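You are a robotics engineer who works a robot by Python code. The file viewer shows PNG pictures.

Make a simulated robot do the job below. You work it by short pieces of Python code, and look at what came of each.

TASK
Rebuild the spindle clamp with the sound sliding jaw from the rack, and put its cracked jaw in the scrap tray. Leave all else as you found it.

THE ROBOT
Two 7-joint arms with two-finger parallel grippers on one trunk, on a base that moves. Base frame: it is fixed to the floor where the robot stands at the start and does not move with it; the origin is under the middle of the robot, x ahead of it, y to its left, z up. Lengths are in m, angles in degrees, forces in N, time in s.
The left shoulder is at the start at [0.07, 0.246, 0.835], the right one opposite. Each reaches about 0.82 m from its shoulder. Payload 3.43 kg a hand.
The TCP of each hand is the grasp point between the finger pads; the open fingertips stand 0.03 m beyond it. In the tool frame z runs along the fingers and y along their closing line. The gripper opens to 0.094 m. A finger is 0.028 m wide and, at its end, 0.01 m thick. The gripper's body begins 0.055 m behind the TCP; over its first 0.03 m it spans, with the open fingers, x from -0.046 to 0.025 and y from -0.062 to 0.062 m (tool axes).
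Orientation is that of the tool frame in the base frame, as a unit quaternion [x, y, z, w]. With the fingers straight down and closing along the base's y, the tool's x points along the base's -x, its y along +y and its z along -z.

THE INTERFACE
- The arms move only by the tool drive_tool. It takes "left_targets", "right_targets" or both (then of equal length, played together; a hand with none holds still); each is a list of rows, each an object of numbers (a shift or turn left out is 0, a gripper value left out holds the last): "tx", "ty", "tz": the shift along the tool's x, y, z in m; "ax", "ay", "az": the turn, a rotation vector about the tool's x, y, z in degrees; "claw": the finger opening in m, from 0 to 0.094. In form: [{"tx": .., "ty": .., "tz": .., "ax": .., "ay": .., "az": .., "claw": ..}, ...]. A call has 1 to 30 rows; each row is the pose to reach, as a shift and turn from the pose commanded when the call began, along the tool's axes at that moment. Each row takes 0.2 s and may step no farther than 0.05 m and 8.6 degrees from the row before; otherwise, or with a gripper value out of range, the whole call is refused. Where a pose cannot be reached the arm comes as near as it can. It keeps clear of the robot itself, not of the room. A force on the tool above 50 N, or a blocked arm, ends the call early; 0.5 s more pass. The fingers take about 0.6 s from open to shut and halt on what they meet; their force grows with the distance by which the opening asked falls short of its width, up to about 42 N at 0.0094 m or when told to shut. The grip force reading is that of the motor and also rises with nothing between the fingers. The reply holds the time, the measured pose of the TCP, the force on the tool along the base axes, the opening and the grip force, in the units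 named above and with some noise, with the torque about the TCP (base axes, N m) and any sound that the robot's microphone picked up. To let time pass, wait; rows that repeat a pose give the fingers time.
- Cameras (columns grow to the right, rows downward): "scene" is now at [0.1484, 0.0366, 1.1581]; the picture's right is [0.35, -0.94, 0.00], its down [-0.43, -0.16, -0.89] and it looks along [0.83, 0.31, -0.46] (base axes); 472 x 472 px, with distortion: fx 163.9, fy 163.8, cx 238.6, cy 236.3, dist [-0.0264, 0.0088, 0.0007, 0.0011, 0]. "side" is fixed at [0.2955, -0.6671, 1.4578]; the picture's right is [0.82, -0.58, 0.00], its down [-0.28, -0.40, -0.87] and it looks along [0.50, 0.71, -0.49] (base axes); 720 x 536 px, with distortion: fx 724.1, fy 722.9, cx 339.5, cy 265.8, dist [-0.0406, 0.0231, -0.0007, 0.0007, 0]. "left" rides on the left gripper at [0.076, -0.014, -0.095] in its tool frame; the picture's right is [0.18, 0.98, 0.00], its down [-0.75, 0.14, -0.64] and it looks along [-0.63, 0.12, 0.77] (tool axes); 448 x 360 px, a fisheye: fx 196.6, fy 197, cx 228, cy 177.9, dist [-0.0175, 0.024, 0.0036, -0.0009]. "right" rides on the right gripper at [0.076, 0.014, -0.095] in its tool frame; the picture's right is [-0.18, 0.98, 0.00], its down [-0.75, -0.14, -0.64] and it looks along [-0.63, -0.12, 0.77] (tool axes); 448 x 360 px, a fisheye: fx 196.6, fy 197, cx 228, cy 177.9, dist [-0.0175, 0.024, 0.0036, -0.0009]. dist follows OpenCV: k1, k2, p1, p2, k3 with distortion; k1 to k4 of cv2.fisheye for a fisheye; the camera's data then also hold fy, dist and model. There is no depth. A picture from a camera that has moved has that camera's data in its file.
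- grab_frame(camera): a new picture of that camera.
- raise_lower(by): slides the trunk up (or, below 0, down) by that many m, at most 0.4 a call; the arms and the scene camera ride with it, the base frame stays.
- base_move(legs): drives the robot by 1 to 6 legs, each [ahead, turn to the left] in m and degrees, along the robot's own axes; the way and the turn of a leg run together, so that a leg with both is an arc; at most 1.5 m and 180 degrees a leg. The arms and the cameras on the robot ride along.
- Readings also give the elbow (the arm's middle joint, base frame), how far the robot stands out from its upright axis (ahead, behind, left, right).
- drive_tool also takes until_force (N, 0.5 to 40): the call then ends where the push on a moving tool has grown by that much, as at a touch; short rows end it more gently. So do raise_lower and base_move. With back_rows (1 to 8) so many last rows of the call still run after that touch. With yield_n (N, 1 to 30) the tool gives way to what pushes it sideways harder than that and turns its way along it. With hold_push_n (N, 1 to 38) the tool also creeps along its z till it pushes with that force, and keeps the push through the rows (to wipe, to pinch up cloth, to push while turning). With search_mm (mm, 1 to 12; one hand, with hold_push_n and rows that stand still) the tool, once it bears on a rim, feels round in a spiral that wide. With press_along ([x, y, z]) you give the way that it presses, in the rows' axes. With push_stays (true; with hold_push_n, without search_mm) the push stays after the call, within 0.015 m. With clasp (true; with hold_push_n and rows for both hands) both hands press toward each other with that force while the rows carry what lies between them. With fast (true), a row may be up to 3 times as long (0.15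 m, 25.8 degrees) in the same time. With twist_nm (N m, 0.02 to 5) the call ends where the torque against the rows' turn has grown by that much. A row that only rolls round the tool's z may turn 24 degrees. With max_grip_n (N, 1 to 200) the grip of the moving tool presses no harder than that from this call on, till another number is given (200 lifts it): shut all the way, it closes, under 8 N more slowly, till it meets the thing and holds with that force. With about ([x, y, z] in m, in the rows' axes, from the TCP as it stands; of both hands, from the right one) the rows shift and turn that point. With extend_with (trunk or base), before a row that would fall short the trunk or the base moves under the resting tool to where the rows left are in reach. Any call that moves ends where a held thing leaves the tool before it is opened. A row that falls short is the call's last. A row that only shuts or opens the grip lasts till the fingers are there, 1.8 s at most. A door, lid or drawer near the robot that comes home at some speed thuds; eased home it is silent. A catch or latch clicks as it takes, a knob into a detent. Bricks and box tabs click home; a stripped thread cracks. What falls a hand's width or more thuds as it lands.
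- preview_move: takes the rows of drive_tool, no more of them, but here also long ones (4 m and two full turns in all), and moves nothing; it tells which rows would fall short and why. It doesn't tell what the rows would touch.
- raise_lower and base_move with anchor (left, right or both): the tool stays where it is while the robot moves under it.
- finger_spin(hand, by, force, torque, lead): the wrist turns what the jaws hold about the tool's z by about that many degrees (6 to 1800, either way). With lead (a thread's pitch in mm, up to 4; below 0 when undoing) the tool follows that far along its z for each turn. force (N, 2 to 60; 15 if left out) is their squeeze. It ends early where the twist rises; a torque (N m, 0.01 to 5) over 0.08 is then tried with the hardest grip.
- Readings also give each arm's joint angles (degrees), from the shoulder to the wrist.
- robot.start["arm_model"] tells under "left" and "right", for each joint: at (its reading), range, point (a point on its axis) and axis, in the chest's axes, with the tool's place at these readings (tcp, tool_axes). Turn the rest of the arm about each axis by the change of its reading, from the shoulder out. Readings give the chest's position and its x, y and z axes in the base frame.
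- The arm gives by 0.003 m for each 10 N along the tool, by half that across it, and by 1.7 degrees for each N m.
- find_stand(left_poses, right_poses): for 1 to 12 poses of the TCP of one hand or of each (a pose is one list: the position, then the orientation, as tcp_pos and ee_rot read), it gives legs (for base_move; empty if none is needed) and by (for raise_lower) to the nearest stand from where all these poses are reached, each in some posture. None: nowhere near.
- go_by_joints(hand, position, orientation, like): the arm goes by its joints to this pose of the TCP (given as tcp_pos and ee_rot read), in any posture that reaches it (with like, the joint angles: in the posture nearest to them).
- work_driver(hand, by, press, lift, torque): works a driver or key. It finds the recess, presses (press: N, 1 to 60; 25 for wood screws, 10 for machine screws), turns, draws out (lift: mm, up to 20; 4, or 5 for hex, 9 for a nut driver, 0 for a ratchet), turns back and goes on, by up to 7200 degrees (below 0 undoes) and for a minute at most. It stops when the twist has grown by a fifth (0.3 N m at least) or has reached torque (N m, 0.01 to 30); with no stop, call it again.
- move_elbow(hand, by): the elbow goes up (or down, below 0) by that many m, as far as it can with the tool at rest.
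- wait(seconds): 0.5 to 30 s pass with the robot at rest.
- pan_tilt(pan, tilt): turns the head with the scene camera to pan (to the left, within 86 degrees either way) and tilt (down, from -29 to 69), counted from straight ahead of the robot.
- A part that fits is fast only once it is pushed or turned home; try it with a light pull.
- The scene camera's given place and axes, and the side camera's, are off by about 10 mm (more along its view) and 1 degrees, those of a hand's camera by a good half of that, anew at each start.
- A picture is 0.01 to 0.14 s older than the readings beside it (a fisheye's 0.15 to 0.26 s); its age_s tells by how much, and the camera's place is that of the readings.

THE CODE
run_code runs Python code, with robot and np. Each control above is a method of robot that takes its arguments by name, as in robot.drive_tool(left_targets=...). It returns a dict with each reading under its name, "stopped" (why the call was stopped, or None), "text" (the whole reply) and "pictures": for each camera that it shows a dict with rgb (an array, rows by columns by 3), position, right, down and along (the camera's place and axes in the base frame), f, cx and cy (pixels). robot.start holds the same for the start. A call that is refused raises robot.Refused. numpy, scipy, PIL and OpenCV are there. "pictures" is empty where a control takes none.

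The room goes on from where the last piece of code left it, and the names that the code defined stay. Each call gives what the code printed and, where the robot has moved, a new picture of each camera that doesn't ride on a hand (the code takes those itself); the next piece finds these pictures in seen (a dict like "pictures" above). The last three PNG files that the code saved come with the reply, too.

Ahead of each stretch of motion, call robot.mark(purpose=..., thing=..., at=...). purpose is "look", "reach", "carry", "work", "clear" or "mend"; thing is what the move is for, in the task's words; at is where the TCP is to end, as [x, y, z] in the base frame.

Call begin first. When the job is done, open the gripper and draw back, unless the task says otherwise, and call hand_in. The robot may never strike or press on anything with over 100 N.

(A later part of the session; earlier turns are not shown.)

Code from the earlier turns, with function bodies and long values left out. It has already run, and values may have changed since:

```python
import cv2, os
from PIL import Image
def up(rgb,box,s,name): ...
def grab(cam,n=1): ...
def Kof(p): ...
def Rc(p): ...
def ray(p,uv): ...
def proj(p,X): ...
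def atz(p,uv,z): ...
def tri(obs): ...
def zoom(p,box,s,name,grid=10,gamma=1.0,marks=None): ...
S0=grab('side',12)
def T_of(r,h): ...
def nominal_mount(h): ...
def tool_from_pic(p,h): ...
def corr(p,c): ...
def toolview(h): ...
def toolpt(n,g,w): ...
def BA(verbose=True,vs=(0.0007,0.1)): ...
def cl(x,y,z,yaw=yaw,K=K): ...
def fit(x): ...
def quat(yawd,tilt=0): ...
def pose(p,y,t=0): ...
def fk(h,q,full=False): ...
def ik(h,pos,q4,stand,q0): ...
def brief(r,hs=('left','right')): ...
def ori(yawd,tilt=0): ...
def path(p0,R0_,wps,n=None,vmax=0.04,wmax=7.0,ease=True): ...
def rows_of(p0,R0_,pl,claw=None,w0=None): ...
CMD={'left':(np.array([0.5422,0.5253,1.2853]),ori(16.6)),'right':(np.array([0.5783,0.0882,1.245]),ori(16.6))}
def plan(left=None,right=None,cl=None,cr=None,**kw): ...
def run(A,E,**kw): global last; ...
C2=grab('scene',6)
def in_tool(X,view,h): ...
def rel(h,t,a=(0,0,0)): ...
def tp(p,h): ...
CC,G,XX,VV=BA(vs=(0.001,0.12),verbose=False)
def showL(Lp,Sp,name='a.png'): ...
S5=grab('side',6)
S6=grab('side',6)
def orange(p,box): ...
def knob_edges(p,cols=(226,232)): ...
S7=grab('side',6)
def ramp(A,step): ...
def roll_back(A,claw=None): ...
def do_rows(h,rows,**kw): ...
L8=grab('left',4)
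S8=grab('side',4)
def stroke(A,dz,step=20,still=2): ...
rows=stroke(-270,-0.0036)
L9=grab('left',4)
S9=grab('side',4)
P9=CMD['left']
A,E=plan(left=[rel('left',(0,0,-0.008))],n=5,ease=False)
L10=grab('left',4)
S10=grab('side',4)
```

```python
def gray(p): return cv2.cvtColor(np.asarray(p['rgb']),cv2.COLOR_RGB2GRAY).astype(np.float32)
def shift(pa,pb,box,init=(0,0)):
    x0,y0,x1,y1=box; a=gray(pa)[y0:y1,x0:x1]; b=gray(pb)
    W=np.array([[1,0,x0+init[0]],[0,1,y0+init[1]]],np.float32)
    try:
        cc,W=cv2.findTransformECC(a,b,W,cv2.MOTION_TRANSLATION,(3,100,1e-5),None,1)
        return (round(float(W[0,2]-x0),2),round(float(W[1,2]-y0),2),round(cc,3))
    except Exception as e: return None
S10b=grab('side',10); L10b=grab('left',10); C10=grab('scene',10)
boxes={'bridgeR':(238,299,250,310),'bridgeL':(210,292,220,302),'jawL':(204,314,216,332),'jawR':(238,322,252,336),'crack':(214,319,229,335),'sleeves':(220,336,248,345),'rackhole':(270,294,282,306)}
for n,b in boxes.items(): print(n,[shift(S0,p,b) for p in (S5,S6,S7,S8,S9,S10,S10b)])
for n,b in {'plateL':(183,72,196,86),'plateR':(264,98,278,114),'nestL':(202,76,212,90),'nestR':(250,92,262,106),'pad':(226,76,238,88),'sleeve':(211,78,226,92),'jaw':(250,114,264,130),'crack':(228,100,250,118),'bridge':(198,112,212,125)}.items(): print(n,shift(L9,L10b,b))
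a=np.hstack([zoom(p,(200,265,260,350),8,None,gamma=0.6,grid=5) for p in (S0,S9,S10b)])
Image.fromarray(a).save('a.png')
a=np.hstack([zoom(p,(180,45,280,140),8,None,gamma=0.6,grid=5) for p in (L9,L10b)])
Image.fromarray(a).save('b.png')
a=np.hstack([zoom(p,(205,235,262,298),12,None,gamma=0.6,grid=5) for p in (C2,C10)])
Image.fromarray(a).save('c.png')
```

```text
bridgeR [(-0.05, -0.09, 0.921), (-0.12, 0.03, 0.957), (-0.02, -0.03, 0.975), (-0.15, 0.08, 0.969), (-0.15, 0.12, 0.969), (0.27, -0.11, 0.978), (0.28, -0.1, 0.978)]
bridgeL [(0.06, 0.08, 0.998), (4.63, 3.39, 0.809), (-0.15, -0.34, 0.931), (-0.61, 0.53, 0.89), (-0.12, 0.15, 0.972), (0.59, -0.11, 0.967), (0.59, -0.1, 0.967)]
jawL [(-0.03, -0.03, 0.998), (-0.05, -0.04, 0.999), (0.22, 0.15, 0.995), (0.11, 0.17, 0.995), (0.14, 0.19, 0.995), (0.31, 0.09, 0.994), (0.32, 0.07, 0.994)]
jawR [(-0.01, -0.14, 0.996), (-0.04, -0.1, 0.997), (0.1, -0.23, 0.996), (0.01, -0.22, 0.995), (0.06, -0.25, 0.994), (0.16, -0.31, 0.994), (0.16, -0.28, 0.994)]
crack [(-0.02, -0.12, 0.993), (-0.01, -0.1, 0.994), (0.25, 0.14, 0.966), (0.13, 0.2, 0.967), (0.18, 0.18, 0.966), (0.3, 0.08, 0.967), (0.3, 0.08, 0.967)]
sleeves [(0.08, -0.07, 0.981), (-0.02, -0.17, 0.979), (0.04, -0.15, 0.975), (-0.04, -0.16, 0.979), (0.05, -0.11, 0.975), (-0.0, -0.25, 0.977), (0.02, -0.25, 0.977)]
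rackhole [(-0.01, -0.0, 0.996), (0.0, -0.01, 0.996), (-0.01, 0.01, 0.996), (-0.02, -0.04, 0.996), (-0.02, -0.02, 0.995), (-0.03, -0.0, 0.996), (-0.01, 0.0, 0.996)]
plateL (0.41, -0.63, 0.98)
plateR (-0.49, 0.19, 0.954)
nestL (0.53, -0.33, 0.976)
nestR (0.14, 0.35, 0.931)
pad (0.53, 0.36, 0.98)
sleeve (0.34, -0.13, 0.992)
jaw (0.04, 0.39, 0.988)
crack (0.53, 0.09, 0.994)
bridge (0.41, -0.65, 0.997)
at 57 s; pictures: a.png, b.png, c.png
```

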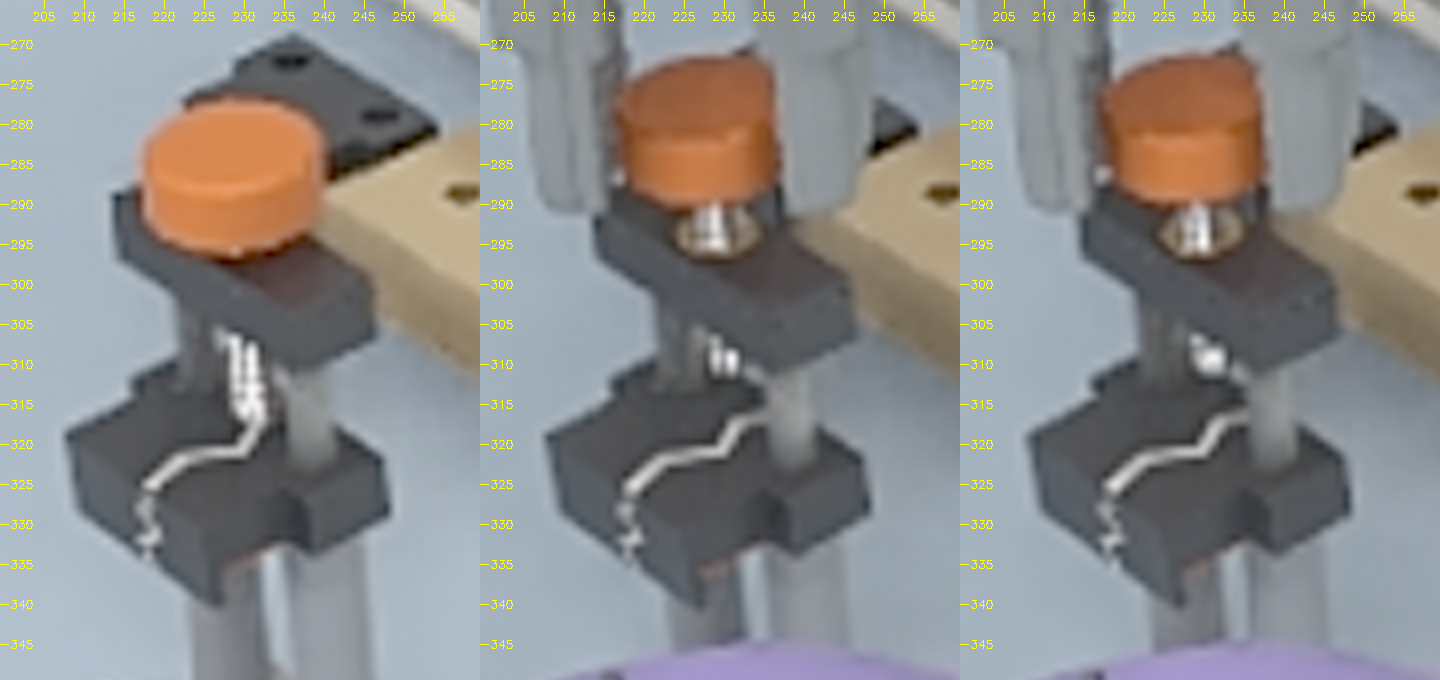

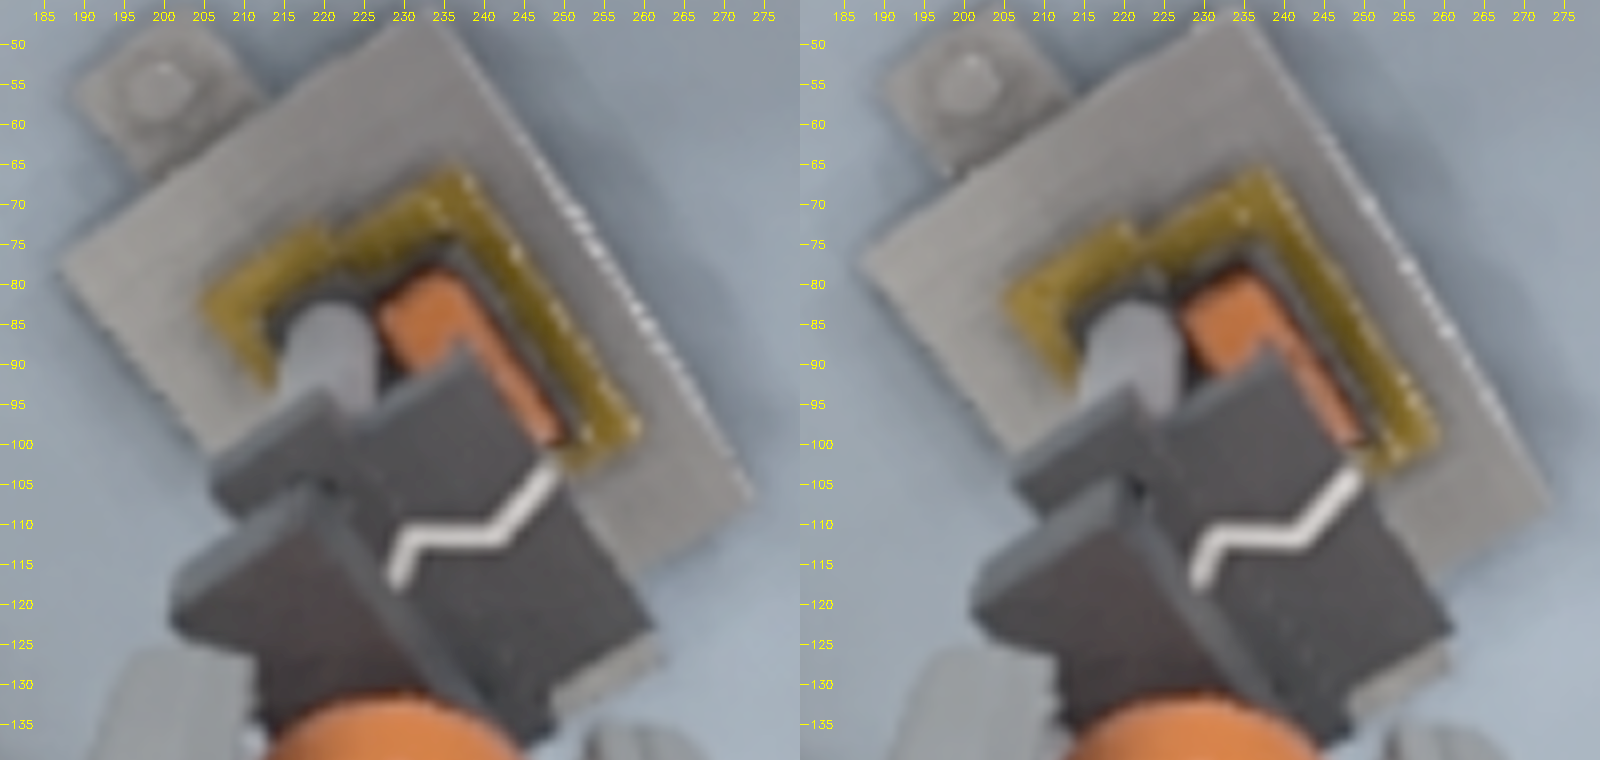

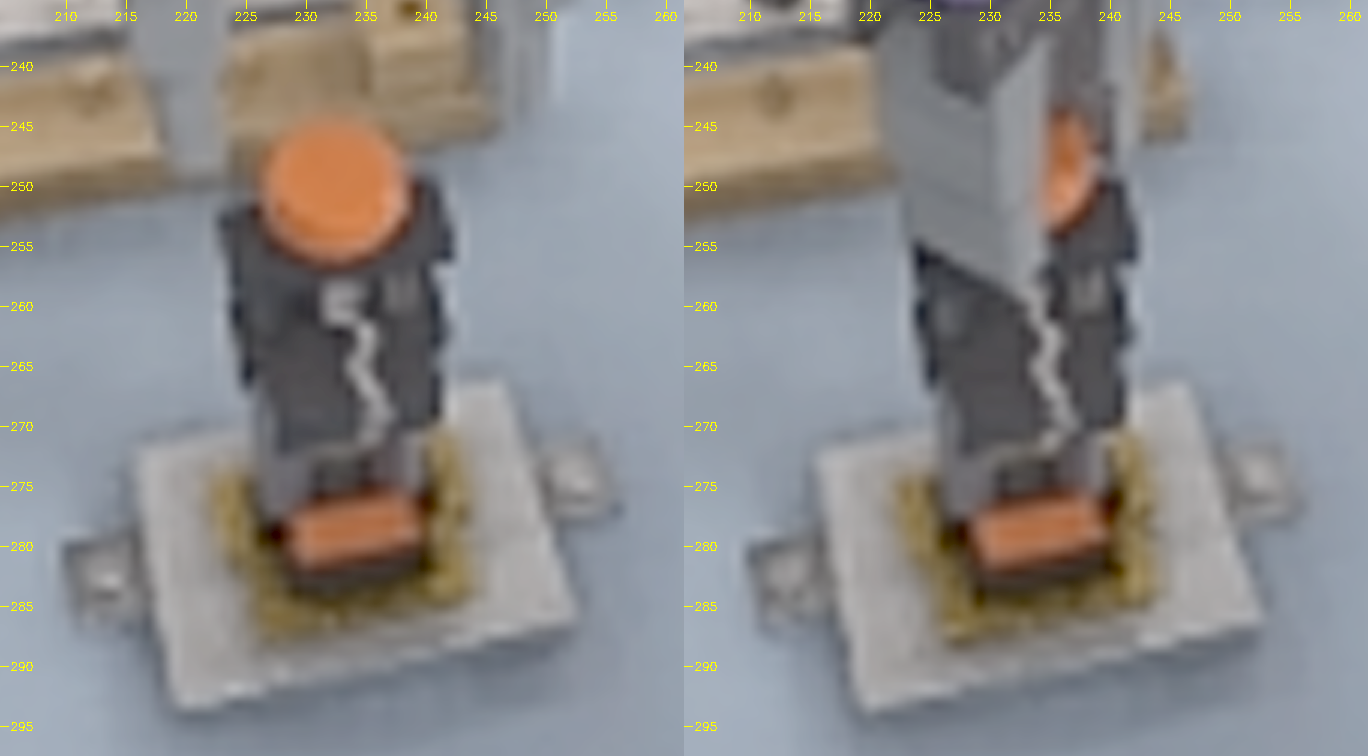

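```python
def chan(p,kind):
    a=np.asarray(p['rgb']).astype(np.float32)
    s=a.sum(2)+1
    return {'or':(a[...,0]-a[...,1])/s,'ye':(a[...,1]-a[...,2])/s,'bl':(a[...,2]-a[...,0])/s,'g':np.log(s)}[kind].astype(np.float32)
def shiftc(pa,pb,box,kind,init=(0,0)):
    x0,y0,x1,y1=box; a=chan(pa,kind)[y0:y1,x0:x1].copy(); b=chan(pb,kind)
    W=np.array([[1,0,x0+init[0]],[0,1,y0+init[1]]],np.float32)
    try:
        cc,W=cv2.findTransformECC(a,b,W,cv2.MOTION_TRANSLATION,(3,200,1e-6),None,3)
        return (round(float(W[0,2]-x0),2),round(float(W[1,2]-y0),2),round(cc,3))
    except Exception as e: return None
for n,b,k in [('pad',(223,74,238,90),'or'),('nest corner',(228,62,246,76),'ye'),('nestL',(201,74,212,92),'ye'),('nestR',(251,90,263,106),'ye'),('bolt',(192,47,208,63),'g'),('plateL',(183,70,196,84),'bl'),('sleeve top',(211,77,228,88),'g')]:
    print(n,shiftc(L9,L10b,b,k))
for n,b,k in [('pad',(226,273,243,285),'or'),('nest',(219,278,248,291),'ye'),('plate',(206,276,226,297),'bl'),('plateR',(246,264,260,290),'bl')]:
    print('scene',n,shiftc(C2,C10,b,k))
d=np.abs(S10b['rgb'].astype(float)-S9['rgb'].astype(float))
q=dict(S9); q['rgb']=np.clip(128+3*(S10b['rgb'].astype(float)-S9['rgb'].astype(float)),0,255).astype(np.uint8)
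q2=dict(L9); q2['rgb']=np.clip(128+3*(L10b['rgb'].astype(float)-L9['rgb'].astype(float)),0,255).astype(np.uint8)
Image.fromarray(np.hstack([zoom(q,(200,265,260,350),10,None),zoom(q2,(180,50,280,135),10,None)])).save('a.png')
```

```text
pad (0.56, 0.19, 0.991)
nest corner (0.5, -0.02, 0.995)
nestL (0.23, -0.32, 0.998)
nestR (-0.02, 0.34, 0.995)
bolt (0.87, -0.57, 0.974)
plateL (0.35, -0.88, 0.998)
sleeve top (0.36, -0.22, 0.979)
scene pad (0.22, 0.28, 0.983)
scene nest (0.05, -0.03, 0.992)
scene plate (-0.21, 0.2, 0.995)
scene plateR (0.16, 0.2, 0.997)
at 57 s; pictures: a.png
```

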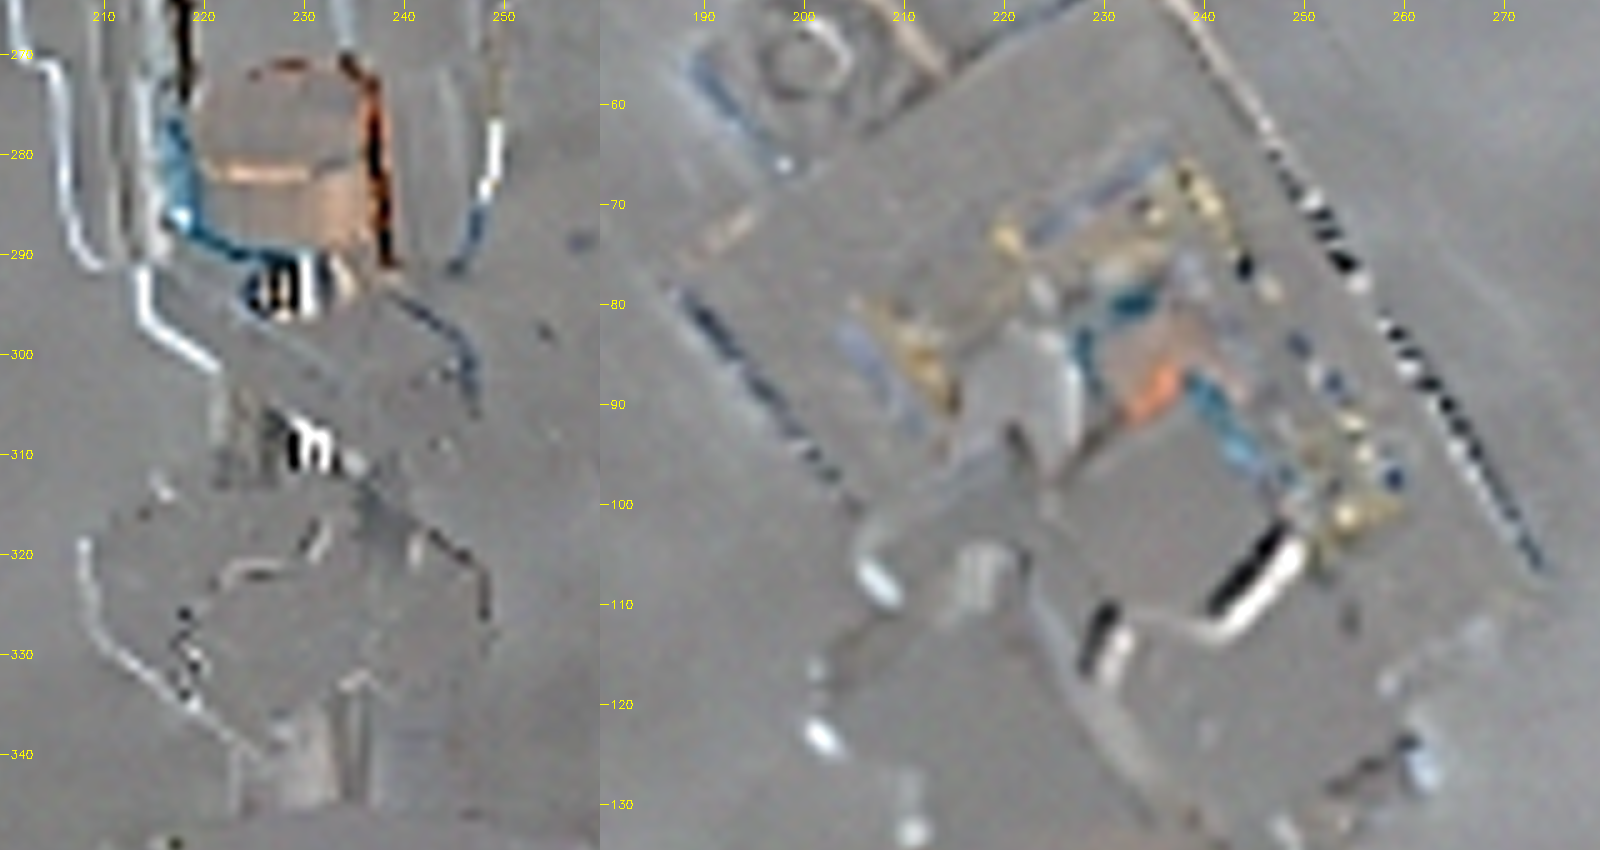

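```python
CMD['left']=(P9[0]+[0,0,0.0004],P9[1]); P10=CMD['left']
robot.mark(purpose='work',thing='spindle with bridge',at=[0.6148,0.0252,1.034])
A,E=plan(left=[rel('left',(0,0,-0.006))],n=4,ease=False)
r=run(A,E,until_force=5)
L11=grab('left',6); S11=grab('side',6); print(knob_edges(S11),CMD['left'][0])
for n,b in boxes.items(): print(n,shift(S10b,S11,b))
showL(L11,S11)
```

```text
t 58.7 stopped: None
  left [0.6149, 0.0261, 1.0334] ypr [53.64  0.   -0.26] F [-0.7, 1.0, -0.9] M [0.01, 0.01, 0.0] w 0.0263 g 20.5 q [153.1, -9.6, 59.2, 82.8, 7.6, -89.9, 126.5]
  >> ["left joints allow a turn about the tool's z of: [360.0, -50.0]"]
(np.float64(267.26943005181346), np.float64(285.73706896418287)) [0.6148 0.0252 1.0338]
bridgeR (-0.75, -4.36, 0.948)
bridgeL (-0.68, -4.18, 0.997)
jawL (0.06, 0.03, 0.999)
jawR (0.08, -0.04, 0.998)
crack (0.04, -0.01, 0.996)
sleeves (-0.02, -0.09, 0.997)
rackhole (0.0, -0.01, 0.998)
at 59 s; pictures: scene, side, a.png
```

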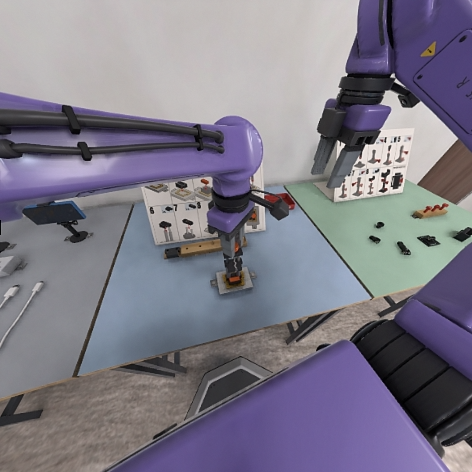

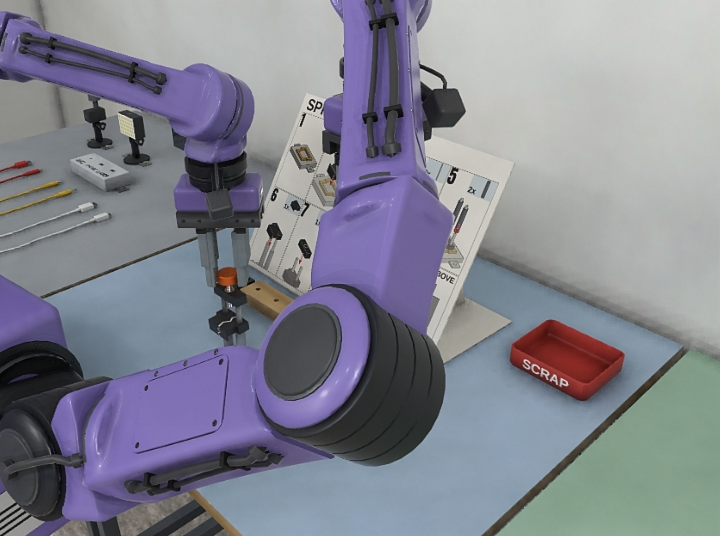

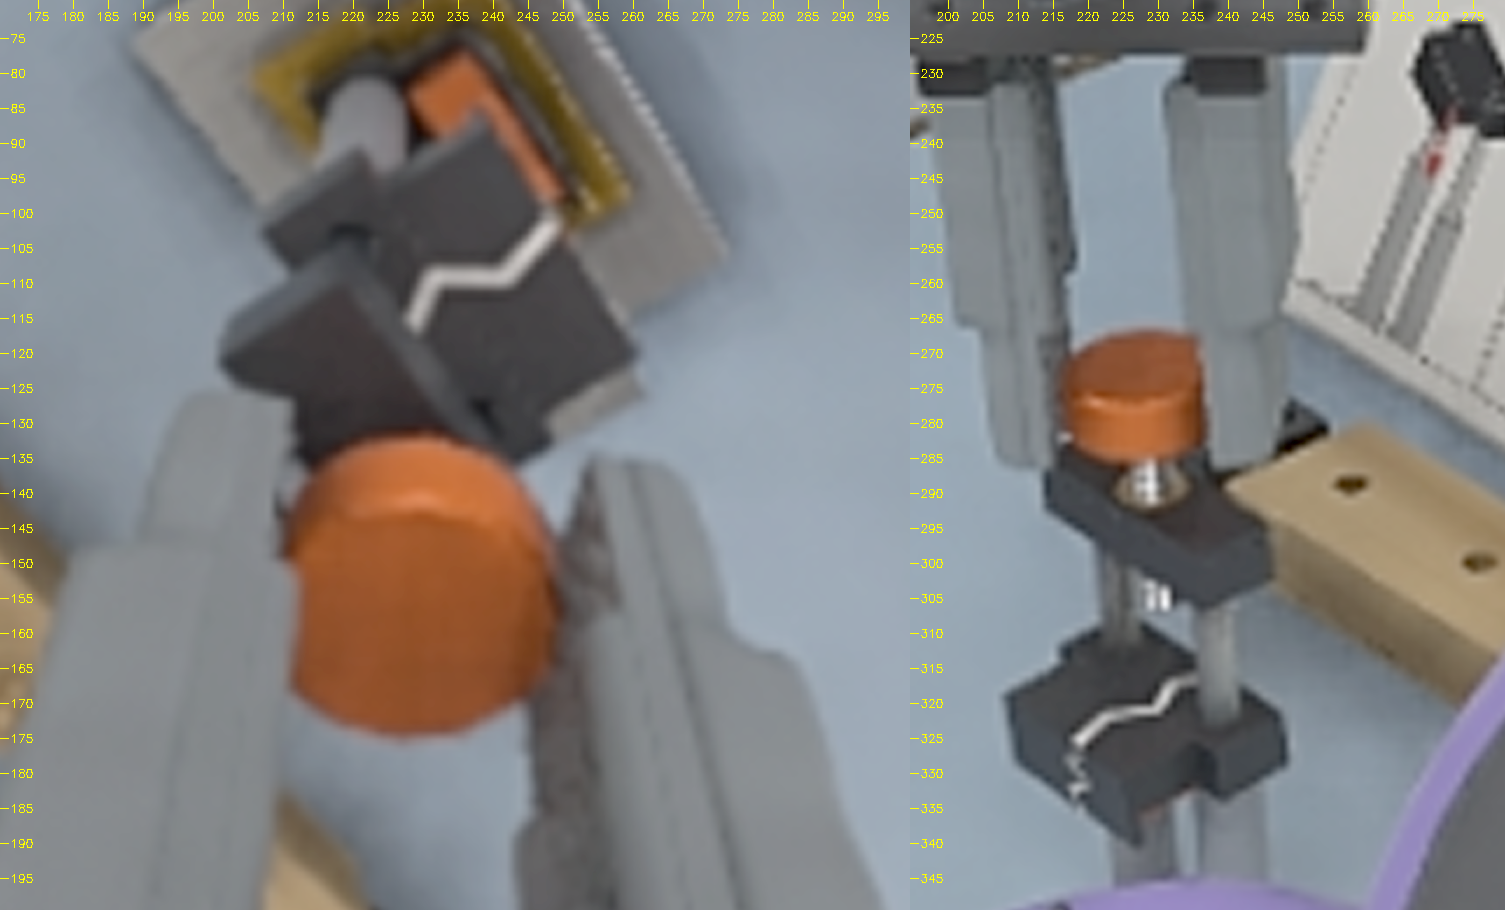

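```python
P11=CMD['left']
robot.mark(purpose='carry',thing='spindle with bridge',at=[0.6148,0.0252,1.043])
A,E=plan(left=[rel('left',(0,0,-0.009))],n=3,ease=False)
r=run(A,E,until_force=5)
P12=CMD['left']
L12=grab('left',8); S12=grab('side',8); print(knob_edges(S12),CMD['left'][0])
for n,b in list(boxes.items())[2:]: print(n,shift(S10b,S12,b))
showL(L12,S12)
zoom(S12,(200,250,260,345),12,'b.png',gamma=0.6,grid=5)
```

```text
t 59.8 stopped: None
  left [0.6154, 0.0253, 1.0419] ypr [53.64  0.   -0.26] F [0.1, -0.3, 0.3] M [0.02, 0.02, 0.03] w 0.0266 g 16.8 q [153.6, -9.6, 59.5, 81.7, 8.8, -91.6, 126.9]
  >> ["left joints allow a turn about the tool's z of: [360.0, -50.0]"]
(np.float64(260.7639484978541), np.float64(279.2234042548201)) [0.6148 0.0252 1.0428]
jawL (-0.08, 0.11, 0.998)
jawR (-0.04, 0.01, 0.998)
crack (-0.04, 0.08, 0.993)
sleeves (0.05, 0.07, 0.983)
rackhole (-0.01, -0.03, 0.997)
at 60 s; pictures: scene, side, a.png, b.png
```

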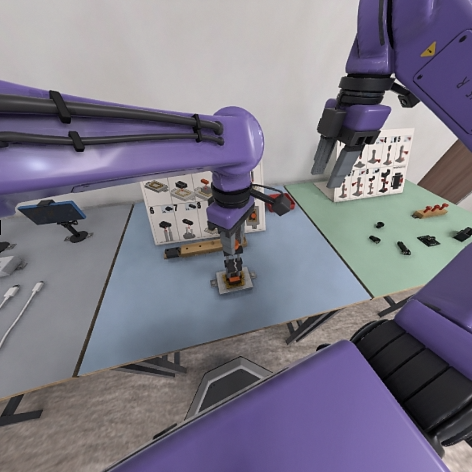

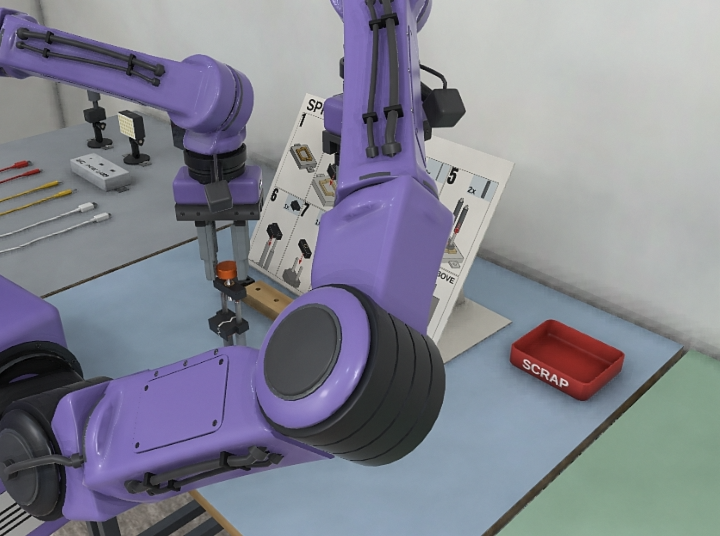

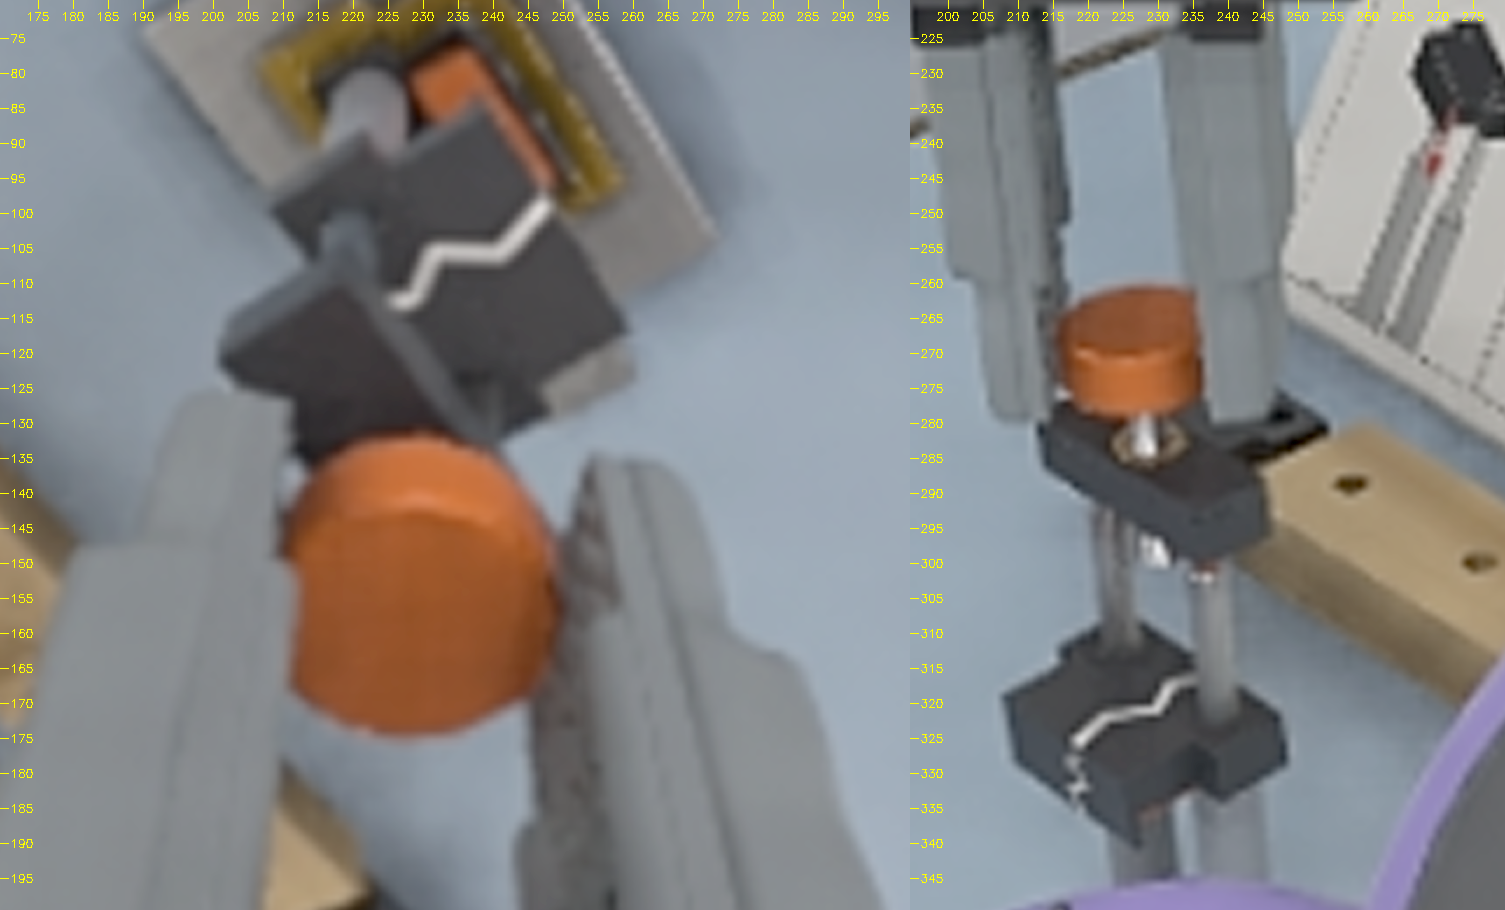

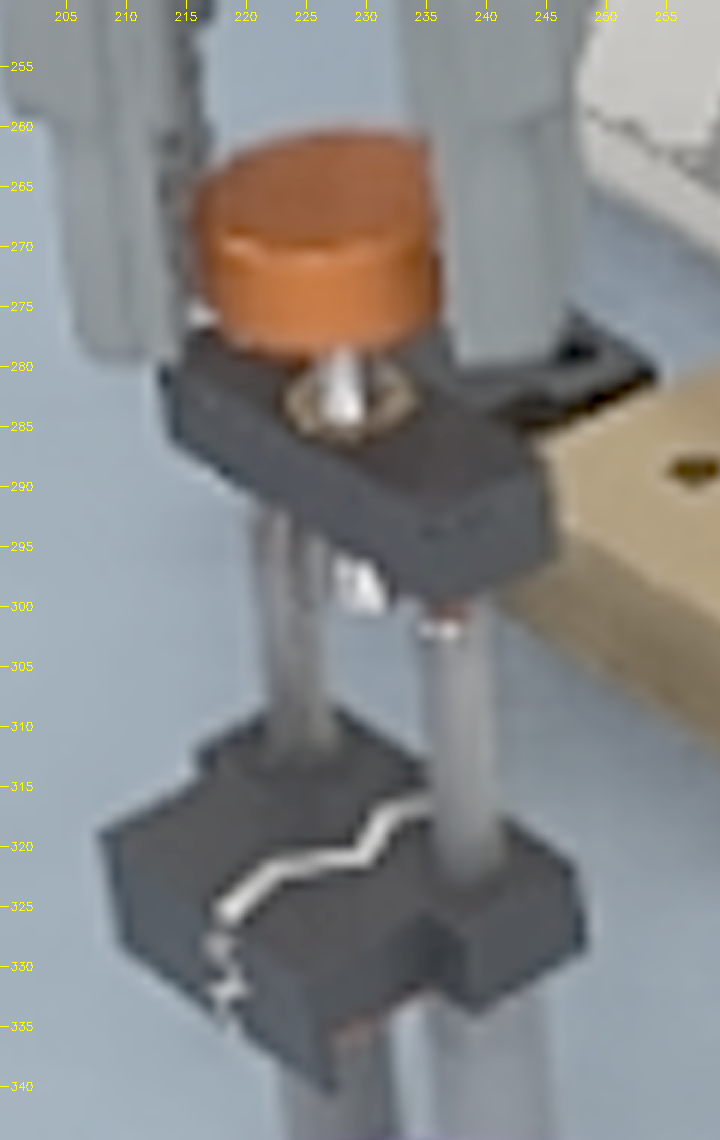

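```python
K=XX['knobtop'].copy(); YAW=8.4
JC=cl(-0.008,0,0,np.radians(YAW),K); print(JC)
WAIT=np.array([0.535,0.31,1.09])
Lw=[(P12[0]+[0,0,0.035],P12[1]),((0.597,0.09,1.095),P12[1]),(WAIT,P12[1])]
Rw=[((0.675,-0.172,1.16),ori(98.6)),((0.625,-0.035,1.07),ori(98.4)),((JC[0],JC[1],1.025),ori(90+YAW))]
n=16
pl=path(*CMD['left'],Lw,n=n-2); pl+=[pl[-1]]*2
pr=path(*CMD['right'],Rw,n=n-4); pr=[CMD['right']]*4+pr
print([round(float(np.linalg.norm((a[0]-b[0])[:2])),3) for a,b in zip(pl,pr)])
print([a[0].round(3).tolist() for a in pl[:5]])
A={'left_targets':rows_of(*CMD['left'],pl),'right_targets':rows_of(*CMD['right'],pr)}; E={'left':pl[-1],'right':pr[-1]}
print(robot.preview_move(**A)['text'])
```

```text
[0.60586559 0.02458029 0.        ]
[0.215, 0.219, 0.244, 0.27, 0.287, 0.295, 0.301, 0.306, 0.311, 0.316, 0.321, 0.326, 0.326, 0.317, 0.302, 0.294]
[[0.615, 0.025, 1.057], [0.614, 0.028, 1.082], [0.607, 0.052, 1.091], [0.6, 0.078, 1.094], [0.593, 0.103, 1.095]]
every row is in reach
at 60 s; pictures: scene, side
```

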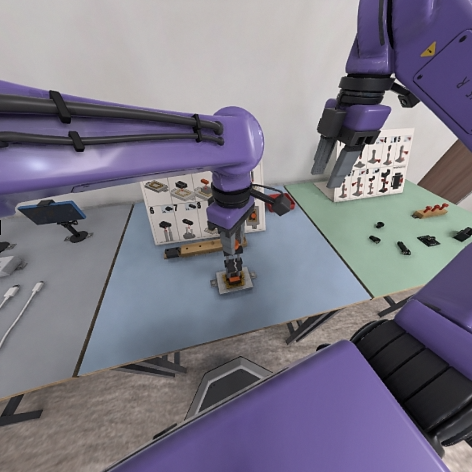

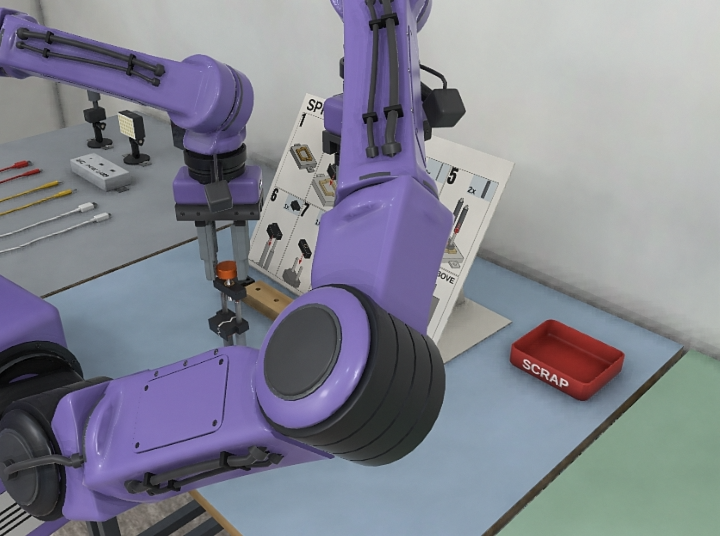

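```python
robot.mark(purpose='reach',thing='cracked jaw',at=[float(JC[0]),float(JC[1]),1.025])
r=run(A,E,max_grip_n=28)
R13=grab('right',8); L13=grab('left',6); S13=grab('side',6); C13=grab('scene',4)
P13=CMD['right']; print(tp(R13,'right'),P13[0])
print('bridge in hand',shift(L12,L13,(199,112,212,126)))
zoom(R13,(165,60,285,190),8,'a.png',gamma=0.6,grid=5)
zoom(L13,(170,80,290,190),6,'b.png',gamma=0.6,grid=5)
```

```text
t 63.5 stopped: None
  left [0.5363, 0.3097, 1.0862] ypr [53.75  0.   -0.26] F [-0.2, 0.5, -0.2] M [-0.01, -0.02, 0.0] w 0.0263 g 24.6 q [156.1, 46.6, 58.6, 112.8, -5.3, -116.1, 131.5]
  right [0.6059, 0.0265, 1.0251] ypr [ 9.851e+01 -7.000e-02 -9.000e-02] F [-0.4, 0.1, 0.5] M [-0.01, 0.02, 0.0] w 0.0497 g 0.0 q [131.6, 44.5, 80.0, 119.6, -17.6, -113.7, 28.8]
  >> ["left joints allow a turn about the tool's z of: [350.0, -50.0]", "right joints allow a turn about the tool's z of: [180.0, -250.0]"]
(array([0.6045, 0.0253, 1.0259]), array([ 9.853e+01,  9.000e-02, -5.000e-02])) [0.60586559 0.02458029 1.025     ]
bridge in hand (-0.11, 0.02, 0.996)
at 64 s; pictures: scene, side, a.png, b.png
```

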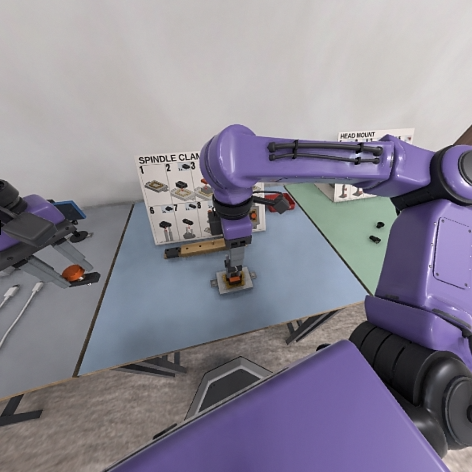

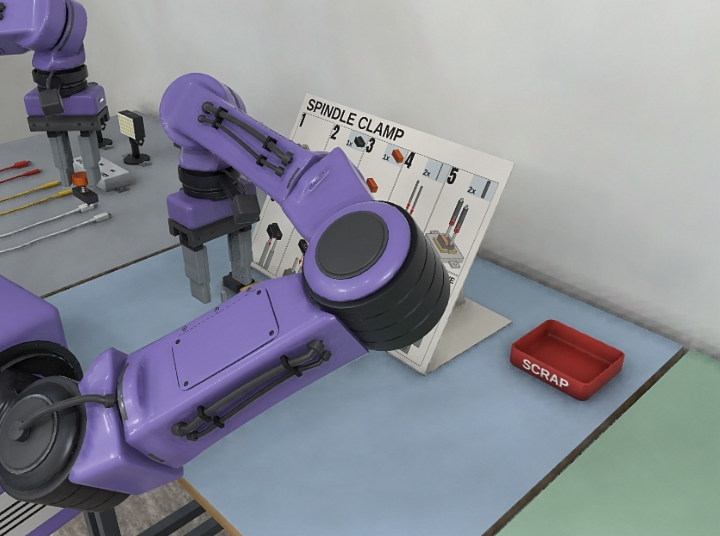

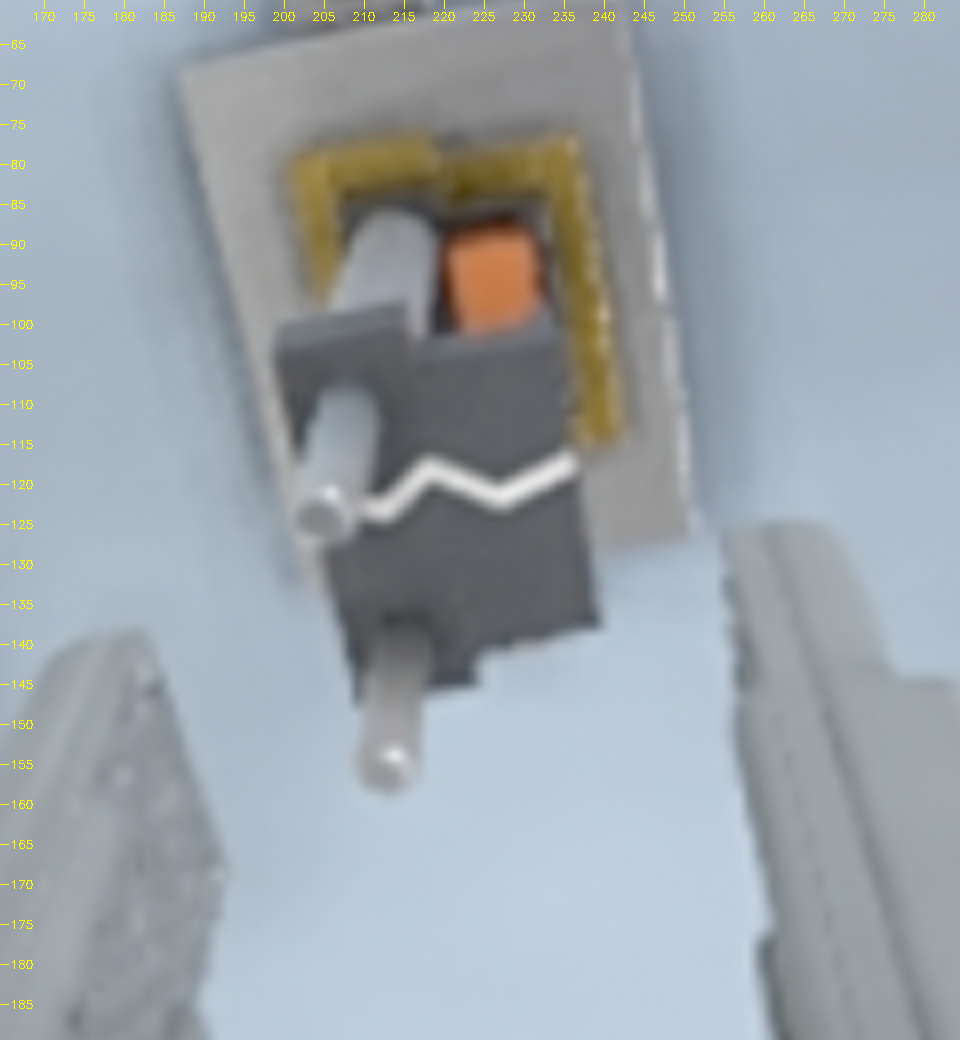

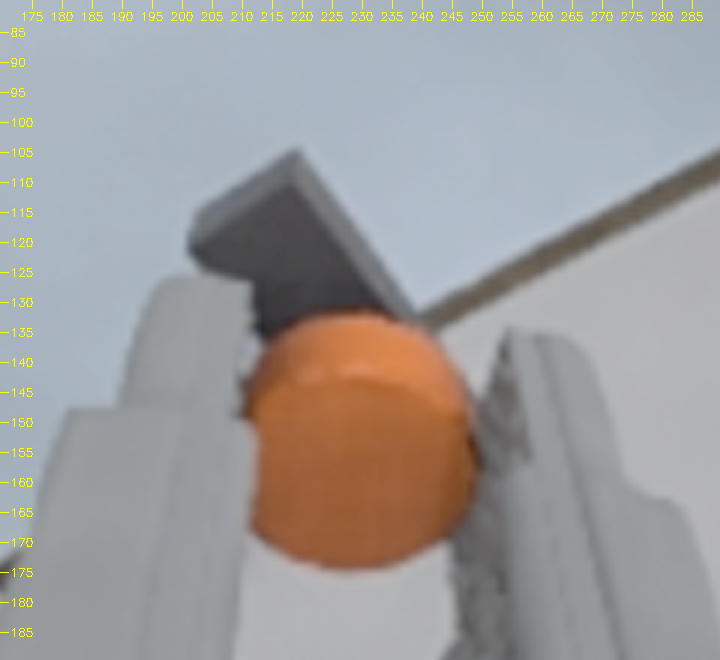

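```python
TVR=corr(toolview('right'),CC['right']); TVL=corr(toolview('left'),CC['left'])
for n,uv in dict(BR=(198.8,103.8),rFR=(215.2,100.7),FR=(233.8,101.3),FL=(239.7,138),rFL=(224.5,145),BL=(209,147.5)).items():
    print(n,(atz(TVR,uv,1.0253-0.9487)*1000).round(1))
for n,uv in dict(rodR=(205,123.3),rodL=(213.2,155)).items(): print(n,(atz(TVR,uv,1.0253-0.9795)*1000).round(1))
print(XX['jFL'],XX['jFR'])
```

```text
BR [ 22.7 -18.3  76.6]
rFR [22.6 -3.1 76.6]
FR [19.  13.  76.6]
FL [-19.2  12.6  76.6]
rFL [-24.5  -3.6  76.6]
BL [-24.5 -19.6  76.6]
rodR [ 14.9 -11.   45.8]
rodL [-15.  -11.1  45.8]
[0.588316   0.04083057 0.94826166] [0.59375517 0.00347444 0.94889392]
at 64 s; pictures: none, as the robot has not moved
```

```python
tgt=rel('right',(-0.0003,-0.003,0.0575))
robot.mark(purpose='reach',thing='cracked jaw',at=[float(a) for a in tgt[0]])
A,E=plan(right=[rel('right',(-0.0003,-0.003,0.02)),tgt],n=5,cr=0.044)
r=run(A,E)
R14=grab('right',8); P14=CMD['right']; print(tp(R14,'right'),P14[0])
zoom(R14,(165,85,285,215),8,'a.png',gamma=0.6,grid=5)
```

```text
t 64.9 stopped: None
  right [0.6101, 0.024, 0.9682] ypr [ 9.851e+01 -7.000e-02 -9.000e-02] F [-0.1, -0.7, -0.5] M [-0.01, -0.01, 0.01] w 0.044 g 0.1 q [124.6, 46.3, 78.3, 124.5, -28.8, -107.1, 27.5]
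  >> ["right joints allow a turn about the tool's z of: [190.0, -250.0]"]
(array([0.6092, 0.0246, 0.9688]), array([ 9.867e+01, -7.000e-02, -1.000e-02])) [0.60878958 0.02531532 0.9675    ]
at 65 s; pictures: scene, side, a.png
```

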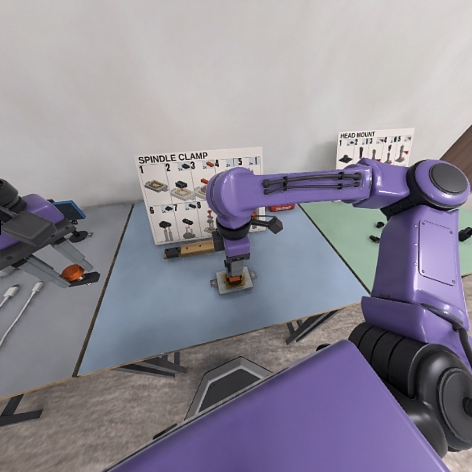

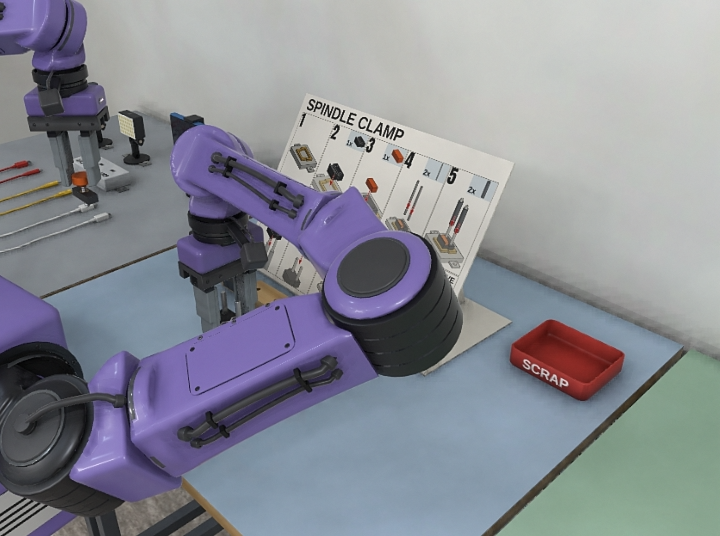

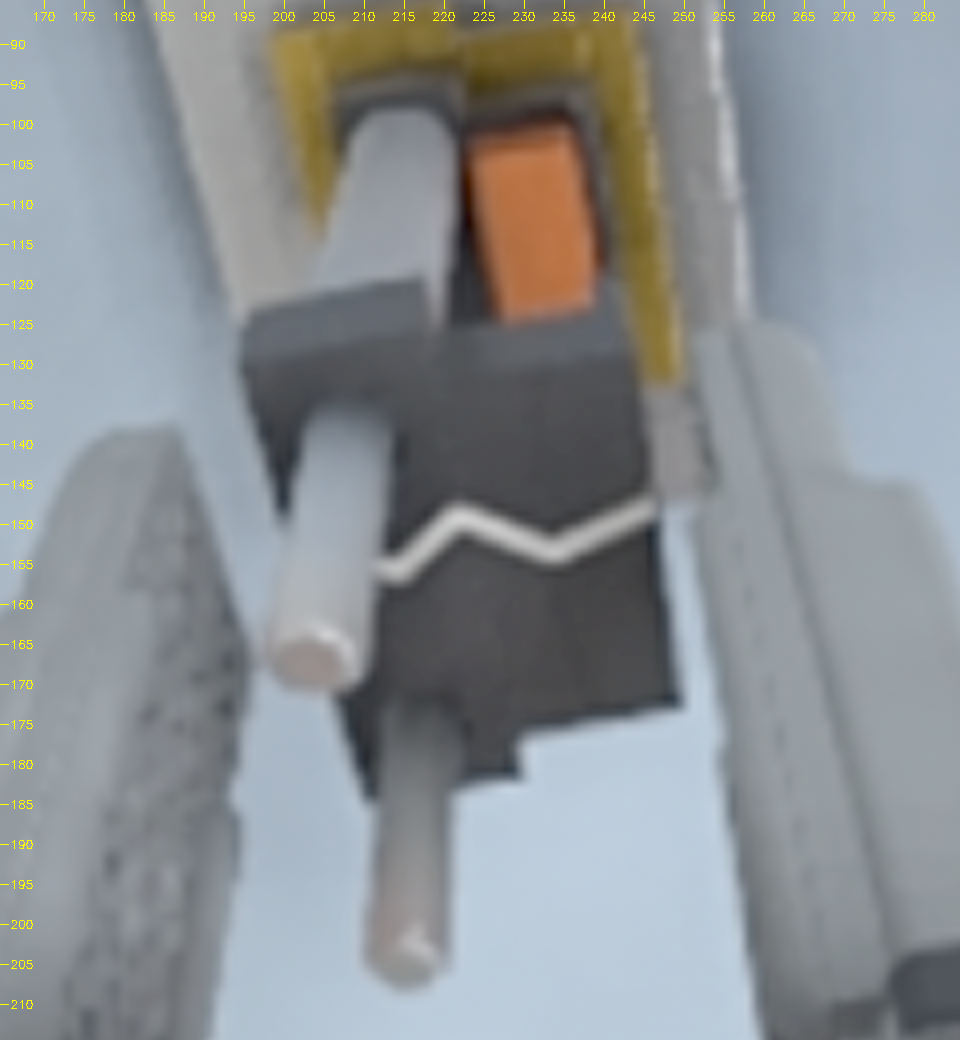

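```python
J13=dict(BR=(198.8,103.8),rFR=(215.2,100.7),FR=(233.8,101.3),FL=(239.7,138),rFL=(224.5,145),BL=(209,147.5),rodR=(204.6,123.6),rodL=(213.1,155.3))
J14=dict(BR=(194.5,130.4),rFR=(218.3,125.8),FR=(243.8,127.3),FL=(249.8,172.8),rFL=(230,181.7),BL=(210.5,185),rodR=(203.6,167.3),rodL=(215.2,204.8))
T13=dict(TVR); T13['position']=np.array(TVR['position'])-np.array([-0.0003,-0.003,0.0575])
for n in J13:
    X,e=tri([(T13,J13[n]),(TVR,J14[n])]); print(n,(X*1000).round(1),e,(atz(TVR,J14[n],0.0191 if n[:3]!='rod' else -0.0117)*1000).round(1))
for uv in [(186.8,137.7),(195.8,166),(250.7,126)]: print('finger',(atz(TVR,uv,0.0296)*1000).round(1))
```

```text
BR [ 22.5 -14.4  19.5] [0.001, 0.001] [ 22.3 -13.4  19.1]
rFR [23.2  1.3 17.6] [0.0012, 0.0012] [22.5  2.3 19.1]
FR [21.4 17.1 12.8] [0.0009, 0.0009] [18.7 18.  19.1]
FL [-19.3  16.5  20. ] [0.001, 0.001] [-18.4  17.5  19.1]
rFL [-23.9   0.6  18.6] [0.0011, 0.0011] [-24.3   1.7  19.1]
BL [-23.5 -14.8  17.6] [0.0014, 0.0014] [-25.  -13.8  19.1]
rodR [ 15.4  -6.8 -13.3] [0.0012, 0.0012] [ 14.1  -6.  -11.7]
rodL [-15.1  -7.3 -11.8] [0.001, 0.001] [-15.2  -6.3 -11.7]
finger [ 13.2 -23.3  29.6]
finger [-12.5 -23.6  29.6]
finger [14.  22.9 29.6]
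at 65 s; pictures: none, as the robot has not moved
```

```python
A,E=plan(right=[rel('right',(0,0.0018,0))],n=1,cr=0.039)
row=A['right_targets'][0]
A['right_targets']=[row,dict(row),dict(row,claw=0.0),dict(row,claw=0.0),dict(row,claw=0.0)]
r=run(A,E,max_grip_n=25)
R15=grab('right',10); P15=CMD['right']; print(tp(R15,'right'),P15[0])
zoom(R15,(165,85,285,215),8,'a.png',gamma=0.6,grid=5)
```

```text
t 66.6 stopped: None
  right [0.6092, 0.0234, 0.9683] ypr [ 9.851e+01 -7.000e-02 -9.000e-02] F [-0.4, -0.4, 0.0] M [-0.01, -0.01, -0.03] w 0.0314 g 24.9 q [124.7, 46.2, 78.3, 124.7, -28.7, -107.0, 27.7]
  >> ["right joints allow a turn about the tool's z of: [190.0, -250.0]"]
(array([0.6071, 0.0238, 0.9678]), array([ 9.852e+01, -2.000e-02,  2.000e-02])) [0.60700889 0.02505237 0.9675    ]
at 67 s; pictures: scene, side, a.png
```

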